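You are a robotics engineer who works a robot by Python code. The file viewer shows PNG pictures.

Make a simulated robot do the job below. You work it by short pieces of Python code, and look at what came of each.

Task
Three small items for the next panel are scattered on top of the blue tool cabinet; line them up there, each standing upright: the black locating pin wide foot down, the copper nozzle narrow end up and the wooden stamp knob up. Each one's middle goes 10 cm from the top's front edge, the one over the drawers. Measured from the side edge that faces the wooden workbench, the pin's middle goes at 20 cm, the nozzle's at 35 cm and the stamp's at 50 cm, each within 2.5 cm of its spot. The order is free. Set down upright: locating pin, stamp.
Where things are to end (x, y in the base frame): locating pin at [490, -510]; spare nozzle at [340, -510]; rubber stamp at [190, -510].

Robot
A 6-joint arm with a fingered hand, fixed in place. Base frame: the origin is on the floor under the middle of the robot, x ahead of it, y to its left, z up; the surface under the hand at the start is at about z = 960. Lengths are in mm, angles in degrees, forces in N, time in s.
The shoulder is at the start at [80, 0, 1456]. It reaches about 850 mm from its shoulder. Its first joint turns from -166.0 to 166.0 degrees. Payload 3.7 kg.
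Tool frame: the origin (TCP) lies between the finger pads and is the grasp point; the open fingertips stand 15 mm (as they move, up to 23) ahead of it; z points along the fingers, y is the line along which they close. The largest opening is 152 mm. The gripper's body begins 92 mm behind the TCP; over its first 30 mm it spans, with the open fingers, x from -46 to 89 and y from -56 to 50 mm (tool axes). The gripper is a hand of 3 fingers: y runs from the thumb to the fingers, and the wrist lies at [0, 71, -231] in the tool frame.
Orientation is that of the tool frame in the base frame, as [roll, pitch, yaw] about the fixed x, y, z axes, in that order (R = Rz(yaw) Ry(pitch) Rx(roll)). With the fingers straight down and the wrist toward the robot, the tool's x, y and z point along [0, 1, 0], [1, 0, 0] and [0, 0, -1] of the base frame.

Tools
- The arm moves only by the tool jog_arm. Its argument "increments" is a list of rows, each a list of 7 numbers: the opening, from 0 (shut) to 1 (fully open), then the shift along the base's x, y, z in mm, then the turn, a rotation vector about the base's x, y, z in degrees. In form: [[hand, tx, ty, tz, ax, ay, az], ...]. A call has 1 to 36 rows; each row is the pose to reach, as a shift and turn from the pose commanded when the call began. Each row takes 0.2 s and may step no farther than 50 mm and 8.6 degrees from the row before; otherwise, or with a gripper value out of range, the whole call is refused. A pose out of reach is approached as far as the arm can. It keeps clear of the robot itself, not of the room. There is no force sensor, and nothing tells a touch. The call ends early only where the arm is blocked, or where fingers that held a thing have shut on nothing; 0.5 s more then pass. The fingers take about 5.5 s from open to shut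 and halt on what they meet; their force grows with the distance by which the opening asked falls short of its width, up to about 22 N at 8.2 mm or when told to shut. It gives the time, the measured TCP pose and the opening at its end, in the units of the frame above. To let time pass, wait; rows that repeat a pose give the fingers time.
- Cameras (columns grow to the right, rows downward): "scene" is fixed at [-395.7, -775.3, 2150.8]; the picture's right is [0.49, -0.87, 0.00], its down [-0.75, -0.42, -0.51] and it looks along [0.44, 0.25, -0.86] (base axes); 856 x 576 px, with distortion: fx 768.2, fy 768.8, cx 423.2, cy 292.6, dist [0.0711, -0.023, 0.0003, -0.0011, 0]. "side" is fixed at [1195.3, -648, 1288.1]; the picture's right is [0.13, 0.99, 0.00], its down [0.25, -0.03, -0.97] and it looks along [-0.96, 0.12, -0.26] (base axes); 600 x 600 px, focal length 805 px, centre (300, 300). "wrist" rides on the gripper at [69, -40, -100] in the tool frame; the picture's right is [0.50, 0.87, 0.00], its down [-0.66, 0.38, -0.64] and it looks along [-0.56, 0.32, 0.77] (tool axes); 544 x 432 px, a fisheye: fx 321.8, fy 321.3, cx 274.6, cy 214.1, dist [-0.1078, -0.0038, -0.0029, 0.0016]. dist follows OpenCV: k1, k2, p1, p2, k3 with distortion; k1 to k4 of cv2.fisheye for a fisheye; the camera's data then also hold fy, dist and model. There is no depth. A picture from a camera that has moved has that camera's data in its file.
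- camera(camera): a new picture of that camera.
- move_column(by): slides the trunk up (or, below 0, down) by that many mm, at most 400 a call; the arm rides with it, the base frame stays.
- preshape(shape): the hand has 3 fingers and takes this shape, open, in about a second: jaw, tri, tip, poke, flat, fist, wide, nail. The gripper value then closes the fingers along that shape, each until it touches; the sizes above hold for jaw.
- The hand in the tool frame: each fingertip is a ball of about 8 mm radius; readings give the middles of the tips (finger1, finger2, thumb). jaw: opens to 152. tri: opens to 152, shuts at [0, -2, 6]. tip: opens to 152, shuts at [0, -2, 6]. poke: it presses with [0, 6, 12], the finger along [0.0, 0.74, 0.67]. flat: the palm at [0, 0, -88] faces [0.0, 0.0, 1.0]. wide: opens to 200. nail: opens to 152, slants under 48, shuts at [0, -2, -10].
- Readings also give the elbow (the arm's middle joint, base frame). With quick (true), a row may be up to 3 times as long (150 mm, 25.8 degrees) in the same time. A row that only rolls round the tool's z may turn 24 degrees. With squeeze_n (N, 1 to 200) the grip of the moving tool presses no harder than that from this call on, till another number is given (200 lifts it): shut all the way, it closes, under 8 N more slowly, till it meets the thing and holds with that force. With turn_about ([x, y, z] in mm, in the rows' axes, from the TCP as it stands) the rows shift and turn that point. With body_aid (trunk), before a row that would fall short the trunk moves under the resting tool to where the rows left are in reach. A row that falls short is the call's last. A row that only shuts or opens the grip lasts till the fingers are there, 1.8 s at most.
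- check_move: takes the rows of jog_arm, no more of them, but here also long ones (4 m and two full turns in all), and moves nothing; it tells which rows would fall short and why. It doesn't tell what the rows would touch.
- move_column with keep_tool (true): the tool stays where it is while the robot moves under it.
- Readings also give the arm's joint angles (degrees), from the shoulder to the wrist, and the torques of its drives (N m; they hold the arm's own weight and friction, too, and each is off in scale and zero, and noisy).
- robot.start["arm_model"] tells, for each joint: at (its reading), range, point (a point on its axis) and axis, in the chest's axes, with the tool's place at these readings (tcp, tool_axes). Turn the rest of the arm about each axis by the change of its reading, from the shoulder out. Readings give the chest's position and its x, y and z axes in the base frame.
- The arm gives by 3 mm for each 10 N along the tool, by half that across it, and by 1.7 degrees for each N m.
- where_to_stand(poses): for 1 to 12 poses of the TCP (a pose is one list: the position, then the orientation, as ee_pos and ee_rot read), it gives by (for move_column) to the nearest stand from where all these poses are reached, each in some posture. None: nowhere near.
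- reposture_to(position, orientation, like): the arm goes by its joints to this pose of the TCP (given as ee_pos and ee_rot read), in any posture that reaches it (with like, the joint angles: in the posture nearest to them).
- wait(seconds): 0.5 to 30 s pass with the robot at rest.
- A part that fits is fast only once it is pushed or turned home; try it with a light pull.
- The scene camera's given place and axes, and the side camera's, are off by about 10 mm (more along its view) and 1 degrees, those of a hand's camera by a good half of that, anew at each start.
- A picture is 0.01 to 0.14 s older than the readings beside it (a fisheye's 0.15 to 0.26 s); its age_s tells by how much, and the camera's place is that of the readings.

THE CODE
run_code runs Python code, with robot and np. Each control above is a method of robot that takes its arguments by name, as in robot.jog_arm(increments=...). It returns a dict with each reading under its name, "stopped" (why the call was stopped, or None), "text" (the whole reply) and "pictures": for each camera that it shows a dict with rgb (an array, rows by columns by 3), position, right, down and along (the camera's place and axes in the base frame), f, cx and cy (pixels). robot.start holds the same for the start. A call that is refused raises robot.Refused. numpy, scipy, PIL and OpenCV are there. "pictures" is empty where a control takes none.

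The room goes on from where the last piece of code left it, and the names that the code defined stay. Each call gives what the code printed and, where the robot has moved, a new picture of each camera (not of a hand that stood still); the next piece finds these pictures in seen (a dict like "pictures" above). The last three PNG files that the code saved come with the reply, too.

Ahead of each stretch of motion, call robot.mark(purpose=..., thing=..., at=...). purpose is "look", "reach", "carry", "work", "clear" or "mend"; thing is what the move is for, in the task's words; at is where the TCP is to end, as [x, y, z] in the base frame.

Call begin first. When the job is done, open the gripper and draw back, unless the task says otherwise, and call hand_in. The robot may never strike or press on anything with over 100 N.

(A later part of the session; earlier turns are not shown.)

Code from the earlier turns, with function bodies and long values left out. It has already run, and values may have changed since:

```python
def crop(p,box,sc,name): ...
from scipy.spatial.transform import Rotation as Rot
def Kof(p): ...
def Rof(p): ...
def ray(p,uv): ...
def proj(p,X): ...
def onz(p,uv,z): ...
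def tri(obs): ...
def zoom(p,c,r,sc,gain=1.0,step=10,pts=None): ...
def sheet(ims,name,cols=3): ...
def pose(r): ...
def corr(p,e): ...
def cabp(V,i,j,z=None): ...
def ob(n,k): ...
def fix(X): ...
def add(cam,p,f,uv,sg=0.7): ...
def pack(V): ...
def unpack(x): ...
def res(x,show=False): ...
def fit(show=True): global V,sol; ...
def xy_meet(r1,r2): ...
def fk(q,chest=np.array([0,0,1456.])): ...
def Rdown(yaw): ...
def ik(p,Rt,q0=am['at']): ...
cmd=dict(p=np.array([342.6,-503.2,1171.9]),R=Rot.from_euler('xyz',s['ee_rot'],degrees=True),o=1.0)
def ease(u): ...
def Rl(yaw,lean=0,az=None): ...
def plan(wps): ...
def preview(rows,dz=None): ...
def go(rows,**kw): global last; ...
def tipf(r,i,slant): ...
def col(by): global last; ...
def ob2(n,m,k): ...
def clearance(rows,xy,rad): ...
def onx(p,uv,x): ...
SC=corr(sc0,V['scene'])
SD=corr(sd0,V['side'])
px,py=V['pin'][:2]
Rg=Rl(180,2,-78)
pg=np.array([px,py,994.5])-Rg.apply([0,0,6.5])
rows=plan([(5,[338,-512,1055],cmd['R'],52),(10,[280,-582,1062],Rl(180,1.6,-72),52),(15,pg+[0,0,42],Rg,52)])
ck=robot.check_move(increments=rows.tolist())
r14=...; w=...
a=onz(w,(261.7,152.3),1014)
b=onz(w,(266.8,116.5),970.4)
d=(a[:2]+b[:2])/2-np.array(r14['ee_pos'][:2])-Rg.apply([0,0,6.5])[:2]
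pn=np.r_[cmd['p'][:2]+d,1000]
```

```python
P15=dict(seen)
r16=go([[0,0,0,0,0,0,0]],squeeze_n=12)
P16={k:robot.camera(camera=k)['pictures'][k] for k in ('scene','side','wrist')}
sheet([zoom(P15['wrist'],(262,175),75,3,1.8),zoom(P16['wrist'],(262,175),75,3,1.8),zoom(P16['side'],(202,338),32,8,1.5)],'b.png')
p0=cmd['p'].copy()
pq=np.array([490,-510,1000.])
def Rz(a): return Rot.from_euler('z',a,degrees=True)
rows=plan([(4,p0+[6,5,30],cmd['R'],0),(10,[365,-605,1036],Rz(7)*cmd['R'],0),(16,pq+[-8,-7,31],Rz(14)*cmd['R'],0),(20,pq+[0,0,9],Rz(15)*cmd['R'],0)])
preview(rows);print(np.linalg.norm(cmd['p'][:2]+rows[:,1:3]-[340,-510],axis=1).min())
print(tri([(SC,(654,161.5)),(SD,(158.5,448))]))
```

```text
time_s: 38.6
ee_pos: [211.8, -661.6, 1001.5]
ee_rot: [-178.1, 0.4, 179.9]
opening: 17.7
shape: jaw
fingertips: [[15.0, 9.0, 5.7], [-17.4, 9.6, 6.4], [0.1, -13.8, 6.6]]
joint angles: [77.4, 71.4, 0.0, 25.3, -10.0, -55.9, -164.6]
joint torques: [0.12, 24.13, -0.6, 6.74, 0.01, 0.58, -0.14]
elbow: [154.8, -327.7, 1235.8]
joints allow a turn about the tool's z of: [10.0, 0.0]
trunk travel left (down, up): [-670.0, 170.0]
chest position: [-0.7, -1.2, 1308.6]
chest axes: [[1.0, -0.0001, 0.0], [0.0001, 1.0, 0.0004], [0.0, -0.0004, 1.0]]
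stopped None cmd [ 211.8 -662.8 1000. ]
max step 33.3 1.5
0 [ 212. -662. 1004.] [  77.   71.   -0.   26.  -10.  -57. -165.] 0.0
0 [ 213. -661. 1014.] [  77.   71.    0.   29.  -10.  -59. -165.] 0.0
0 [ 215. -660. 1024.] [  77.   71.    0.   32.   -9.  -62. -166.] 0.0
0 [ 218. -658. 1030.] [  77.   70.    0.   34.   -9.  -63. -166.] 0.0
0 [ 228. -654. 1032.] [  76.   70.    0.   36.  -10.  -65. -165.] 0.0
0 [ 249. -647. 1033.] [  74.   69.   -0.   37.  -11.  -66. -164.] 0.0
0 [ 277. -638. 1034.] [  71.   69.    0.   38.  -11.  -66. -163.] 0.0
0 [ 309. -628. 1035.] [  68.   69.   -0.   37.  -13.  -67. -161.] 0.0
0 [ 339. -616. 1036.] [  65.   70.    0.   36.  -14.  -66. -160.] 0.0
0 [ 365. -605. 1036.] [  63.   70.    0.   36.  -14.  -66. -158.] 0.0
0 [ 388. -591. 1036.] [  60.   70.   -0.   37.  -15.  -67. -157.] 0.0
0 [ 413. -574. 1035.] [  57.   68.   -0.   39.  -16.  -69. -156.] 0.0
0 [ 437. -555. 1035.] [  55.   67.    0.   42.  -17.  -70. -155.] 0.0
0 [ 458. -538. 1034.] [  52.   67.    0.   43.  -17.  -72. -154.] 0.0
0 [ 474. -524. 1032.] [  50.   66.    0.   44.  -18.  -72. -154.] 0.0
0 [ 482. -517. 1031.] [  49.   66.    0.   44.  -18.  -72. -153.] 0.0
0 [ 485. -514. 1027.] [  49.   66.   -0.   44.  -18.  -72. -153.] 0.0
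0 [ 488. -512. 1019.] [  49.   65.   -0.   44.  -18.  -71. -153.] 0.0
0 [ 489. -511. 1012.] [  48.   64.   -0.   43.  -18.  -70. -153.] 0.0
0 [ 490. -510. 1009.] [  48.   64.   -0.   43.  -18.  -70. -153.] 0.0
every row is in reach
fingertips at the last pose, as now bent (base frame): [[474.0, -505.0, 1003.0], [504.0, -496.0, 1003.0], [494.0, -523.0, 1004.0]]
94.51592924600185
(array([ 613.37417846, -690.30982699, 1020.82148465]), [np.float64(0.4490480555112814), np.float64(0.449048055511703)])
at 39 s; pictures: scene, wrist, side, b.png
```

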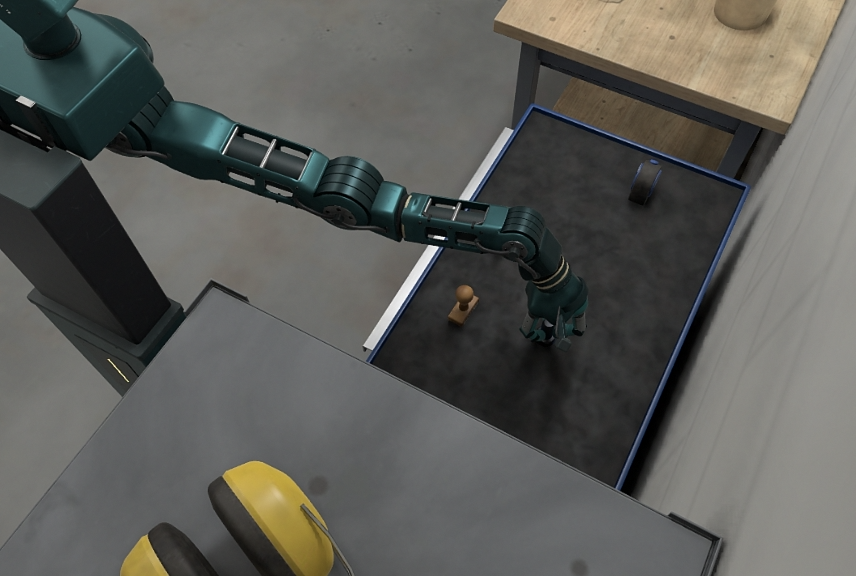

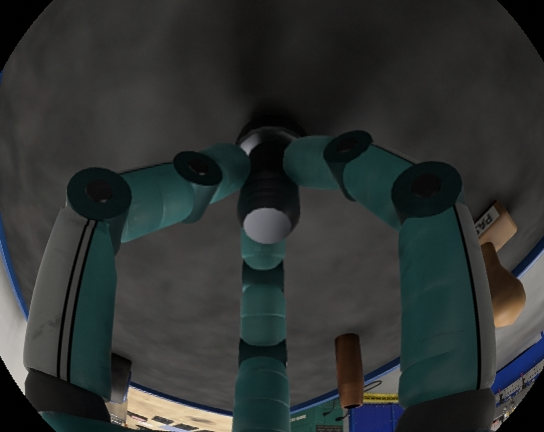

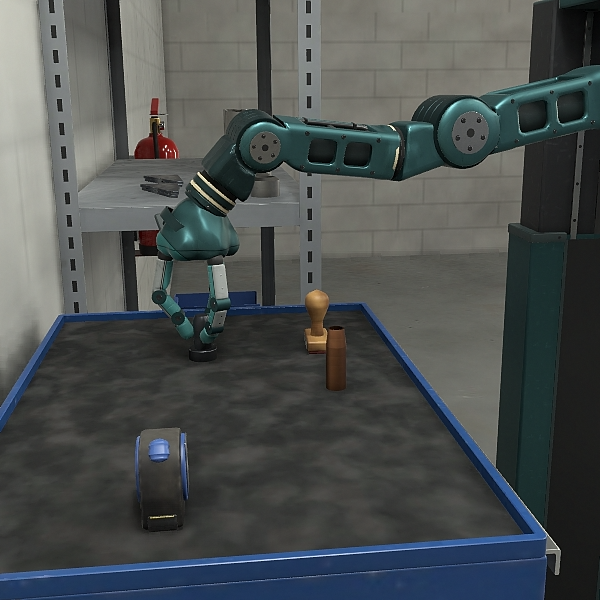

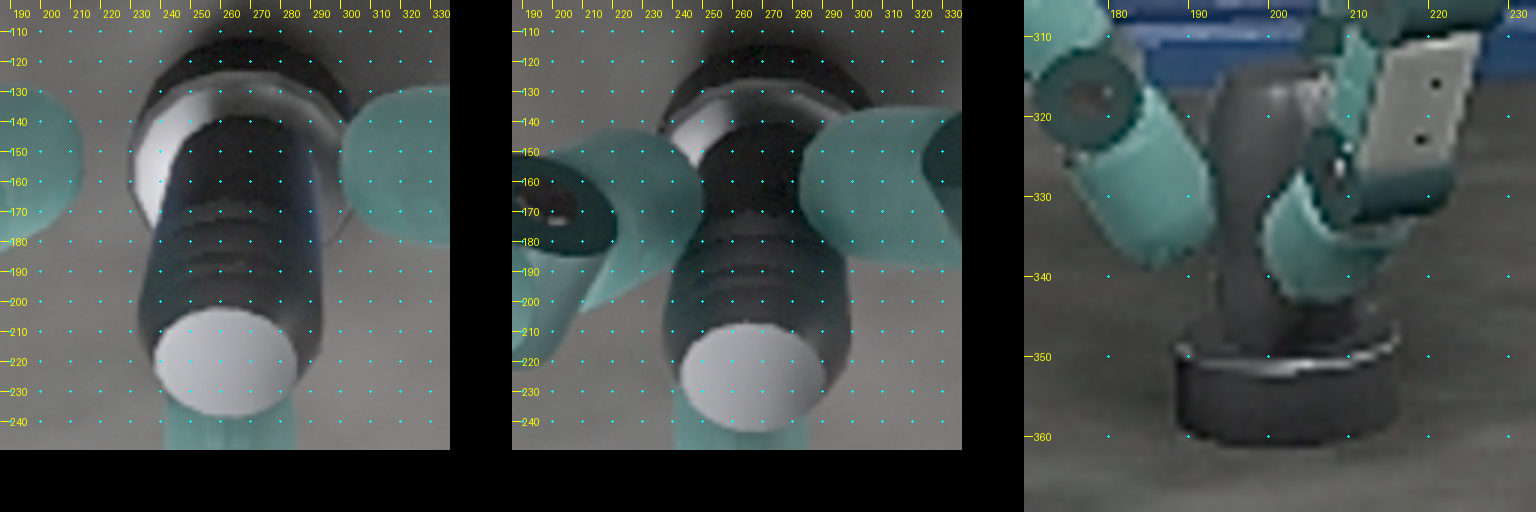

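```python
pq=np.array([489,-512.5,1000.])
rows=plan([(4,p0+[6,5,30],cmd['R'],0),(10,[365,-605,1036],Rz(7)*cmd['R'],0),(16,pq+[-8,-7,31],Rz(14)*cmd['R'],0),(20,pq+[0,0,10],Rz(15)*cmd['R'],0)])
robot.mark(purpose='carry',thing='locating pin',at=pq.tolist())
r17=go(rows)
P17={k:robot.camera(camera=k)['pictures'][k] for k in ('scene','side','wrist')}
X=[[490,-510,958.5],[490,-510,995],[490,-510,1024]]
sheet([zoom(P16['wrist'],(262,175),75,3,1.8),zoom(P17['wrist'],(262,175),75,3,1.8),zoom(P17['side'],proj(SD,X)[1],48,6,1.5,pts=proj(SD,X))],'a.png')
```

```text
time_s: 43.1
ee_pos: [489.0, -511.6, 1009.4]
ee_rot: [-178.1, 0.5, -165.4]
opening: 18.2
shape: jaw
fingertips: [[15.0, 9.0, 5.7], [-16.0, 9.0, 5.0], [-0.1, -13.1, 4.9]]
joint angles: [48.4, 64.7, 0.0, 42.4, -18.5, -69.4, -152.3]
joint torques: [0.85, 24.96, -1.47, 7.32, -0.22, 0.66, -0.1]
elbow: [295.3, -241.5, 1196.0]
joints allow a turn about the tool's z of: [20.0, -10.0]
trunk travel left (down, up): [-670.0, 170.0]
chest position: [-0.8, -0.7, 1308.9]
chest axes: [[1.0, 0.0, -0.0002], [0.0, 1.0, 0.0005], [0.0002, -0.0005, 1.0]]
stopped None cmd [ 489.  -512.5 1010. ]
at 43 s; pictures: scene, wrist, side, a.png
```

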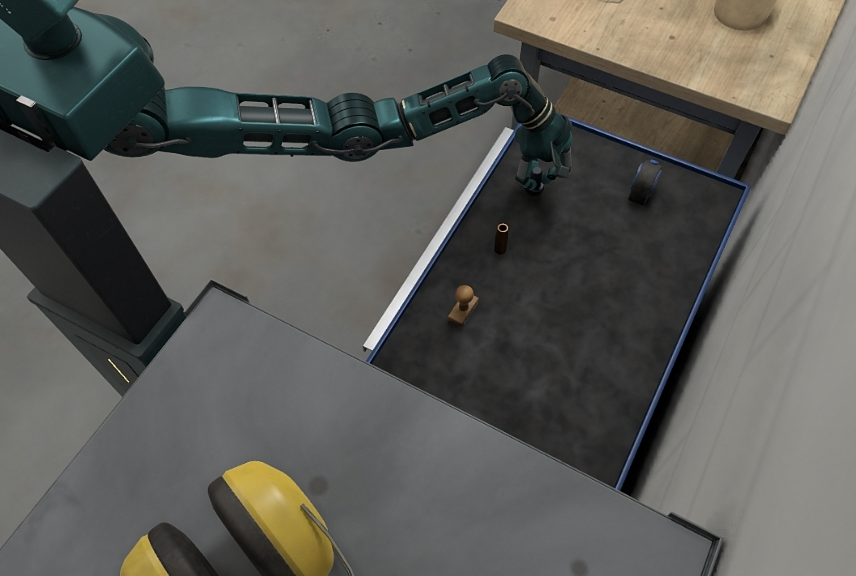

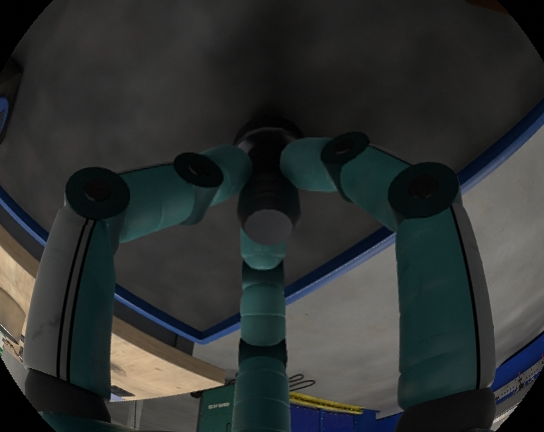

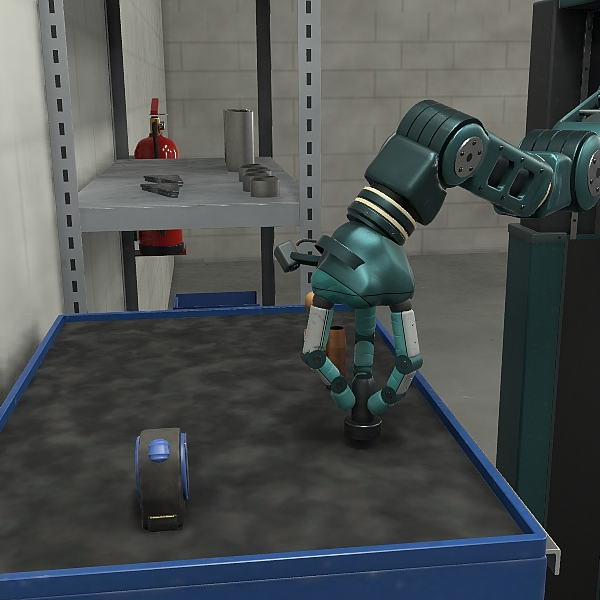

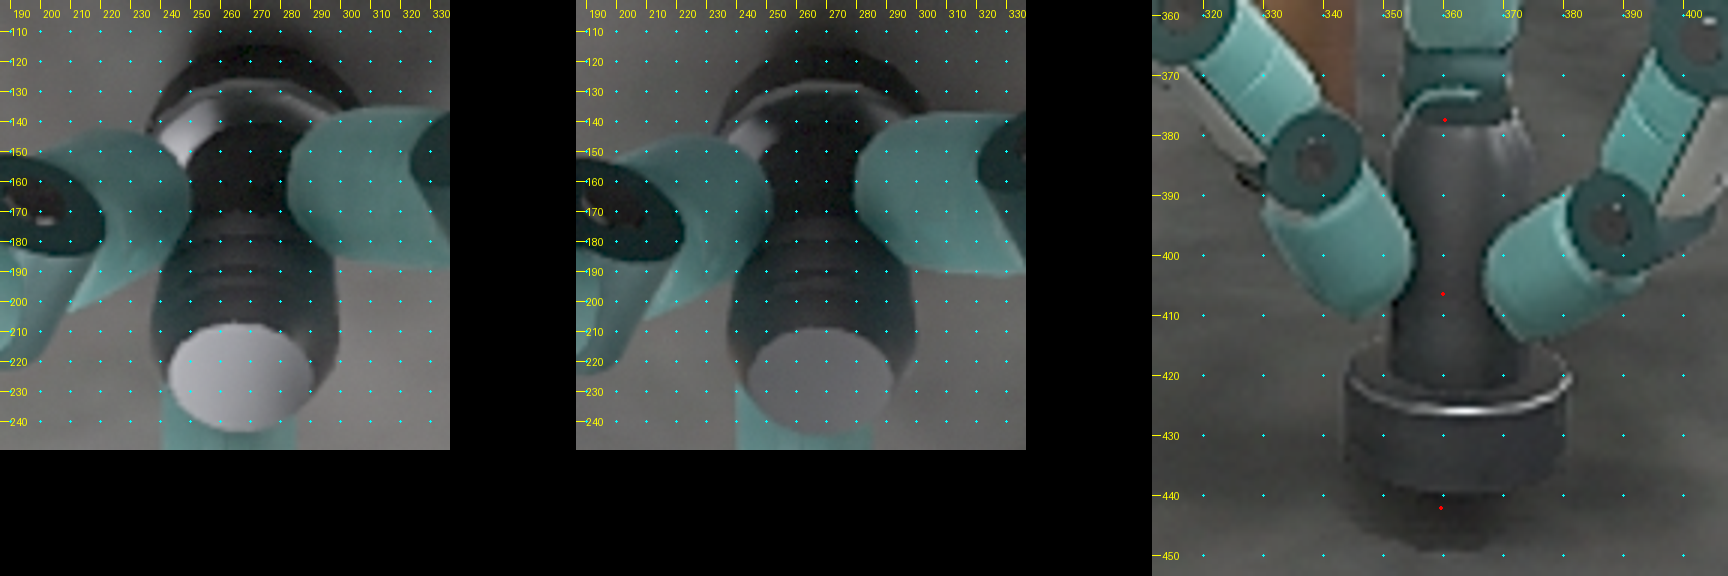

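```python
pd=np.array([489,-513.3,1000.3])
robot.mark(purpose='carry',thing='locating pin',at=pd.tolist())
r18=go(plan([(4,pd,cmd['R'],0)]))
robot.mark(purpose='clear',thing='locating pin',at=pd.tolist())
r19=go([[52/152,0,0,0,0,0,0]])
```

```text
time_s: 44.4
ee_pos: [490.5, -513.8, 1000.4]
ee_rot: [-178.1, 0.5, -165.4]
opening: 18.2
shape: jaw
fingertips: [[15.0, 9.0, 5.7], [-16.0, 9.0, 5.0], [-0.1, -13.1, 4.9]]
joint angles: [48.4, 64.5, 0.0, 40.7, -18.7, -67.6, -151.7]
joint torques: [0.03, 24.03, -1.08, 7.64, -0.27, 0.51, -0.16]
elbow: [293.6, -242.5, 1196.3]
joints allow a turn about the tool's z of: [20.0, -10.0]
trunk travel left (down, up): [-670.0, 170.0]
chest position: [-0.8, -0.6, 1308.9]
chest axes: [[1.0, 0.0, -0.0003], [0.0, 1.0, 0.0004], [0.0003, -0.0004, 1.0]]
stopped None cmd [ 489.  -513.3 1000.3]
time_s: 45.9
ee_pos: [490.0, -511.3, 1000.0]
ee_rot: [-178.1, 0.5, -165.4]
opening: 52.7
shape: jaw
fingertips: [[30.4, 16.5, 6.2], [-30.0, 17.4, 6.2], [0.4, -33.8, 6.1]]
joint angles: [48.4, 64.4, 0.0, 41.1, -18.7, -67.8, -151.8]
joint torques: [0.79, 22.52, -1.13, 6.26, -0.14, 0.42, -0.25]
elbow: [294.6, -243.4, 1194.4]
joints allow a turn about the tool's z of: [20.0, -10.0]
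trunk travel left (down, up): [-670.0, 170.0]
chest position: [-1.1, -0.3, 1308.9]
chest axes: [[1.0, 0.0, 0.0], [0.0, 1.0, 0.0002], [0.0, -0.0002, 1.0]]
stopped None cmd [ 489.  -513.3 1000.3]
at 46 s; pictures: scene, wrist, side
```

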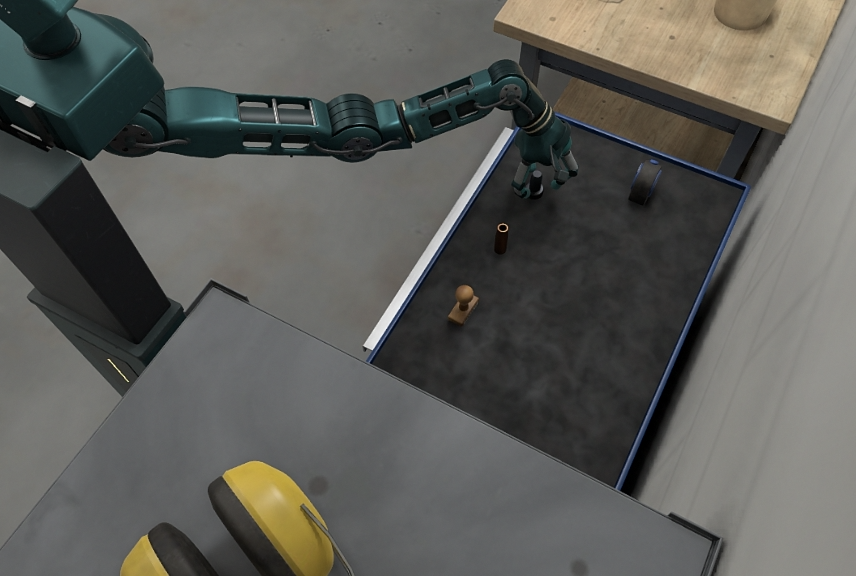

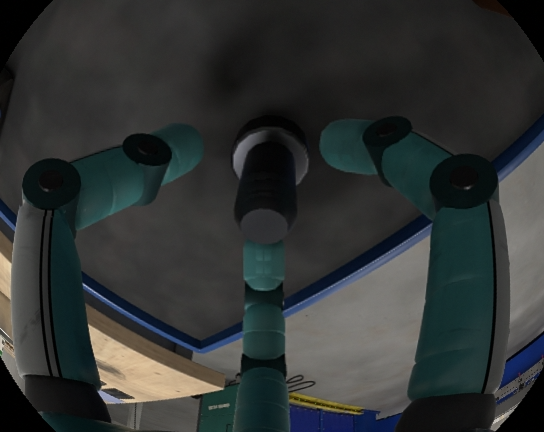

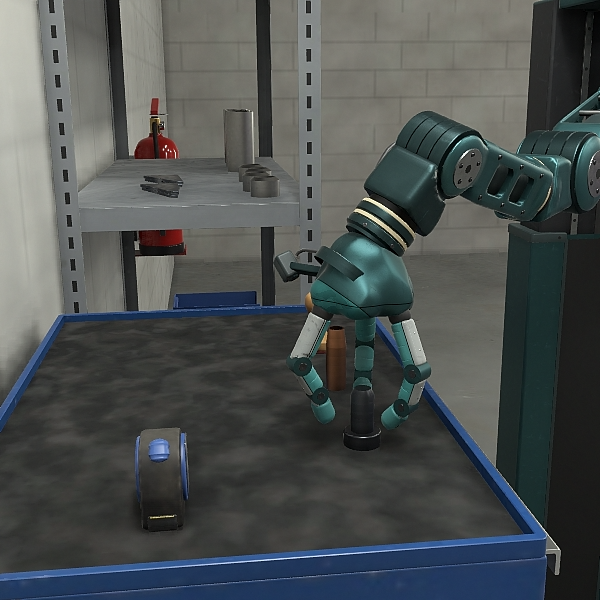

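```python
pe=[470,-485,1150]
rows=plan([(5,[488,-511,1062],cmd['R'],72),(11,pe,cmd['R'],100)])
ck=robot.check_move(increments=rows.tolist());print(ck['text'])
if 'every row is in reach' in ck['text']:
    robot.mark(purpose='clear',thing='locating pin',at=pe)
    r20=go(rows)
    PF={k:robot.camera(camera=k)['pictures'][k] for k in ('scene','side','wrist')}
    zm=V['zm'][0];X=[[490,-510,zm+V['pin'][2]],[340,-510,zm+V['noz'][2]],[190,-510,zm+V['st'][2]]]
    sheet([zoom(PF['scene'],proj(SC,x)[0]+[0,8],24,9,1.6,pts=proj(SC,x)) for x in X]+[zoom(PF['side'],proj(SD,x)[0]+[0,25],43,5,1.4,pts=proj(SD,x)) for x in X],'a.png')
```

```text
every row is in reach
fingertips at the last pose, as now bent (base frame): [[437.0, -476.0, 1144.0], [495.0, -461.0, 1144.0], [479.0, -518.0, 1146.0]]
time_s: 48.5
ee_pos: [470.5, -484.2, 1152.1]
ee_rot: [-178.1, 0.5, -165.4]
opening: 97.9
shape: jaw
fingertips: [[50.6, 29.2, 5.2], [-50.6, 28.6, 6.0], [0.4, -58.4, 5.9]]
joint angles: [48.0, 70.6, 0.0, 61.9, -17.6, -93.5, -159.7]
joint torques: [0.82, 22.92, -0.76, 5.48, -0.13, 0.39, -0.2]
elbow: [302.2, -245.8, 1226.6]
joints allow a turn about the tool's z of: [50.0, -10.0]
trunk travel left (down, up): [-670.0, 170.0]
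chest position: [-1.1, -0.4, 1308.9]
chest axes: [[1.0, 0.0, 0.0], [0.0, 1.0, 0.0002], [0.0, -0.0002, 1.0]]
stopped None cmd [ 470. -485. 1150.]
at 49 s; pictures: scene, wrist, side, a.png
```

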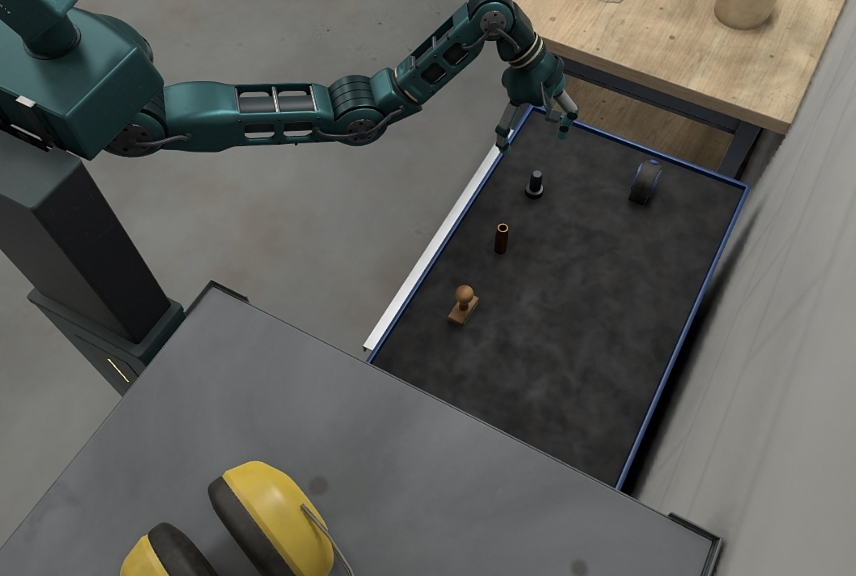

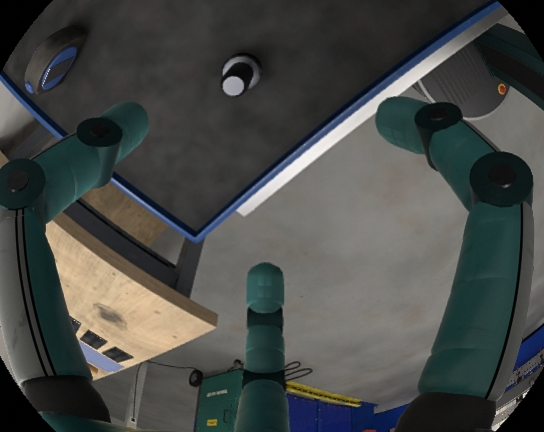

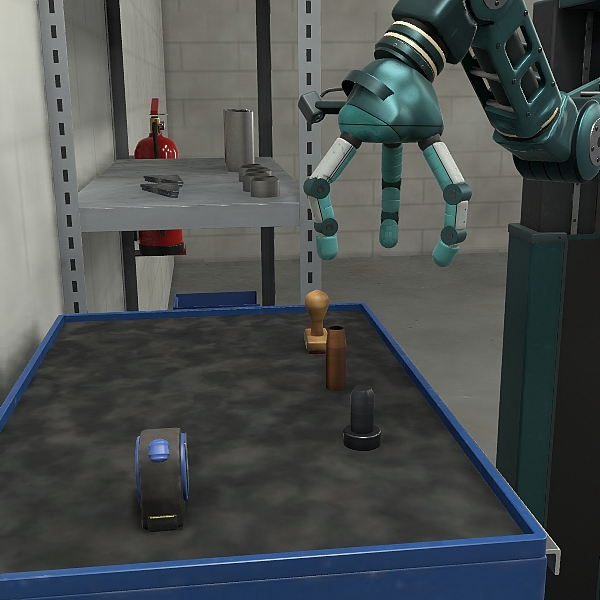

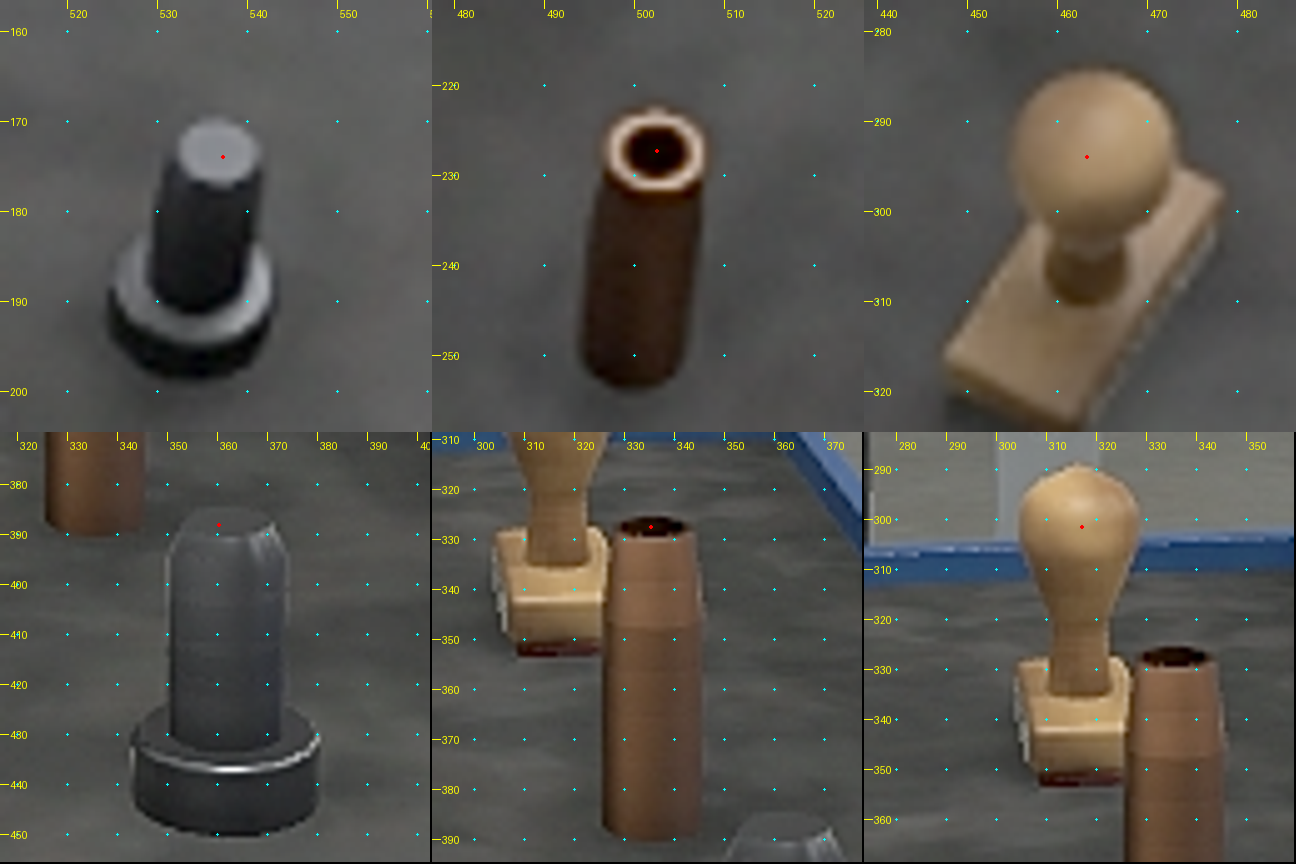

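```python
corner=onz(SD,(548,538),V['cab'][4]);print('outer corner',corner)
for n,a,b in (('pin',(536.7,173.3),(362.3,387.3)),('nozzle',(502.3,227.3),(335.6,327.5)),('stamp',(464,293.7),(316.3,301.7))):
    x,e=tri([(SC,a),(SD,b)]);print(n,x.round(1),np.round(e,1),'from side/front',(corner-x)[:2].round(0))
```

```text
outer corner [ 689.37343068 -408.50924619  967.54469649]
pin [ 490.3 -508.3 1014.2] [0.2 0.2] from side/front [199. 100.]
nozzle [ 339.9 -509.6 1028.3] [0.1 0.1] from side/front [349. 101.]
stamp [ 191.1 -511.  1019.1] [0.1 0.1] from side/front [498. 102.]
at 49 s; pictures: none, as the robot has not moved
```

Request:
hand_in()

```text
Handed in.
```

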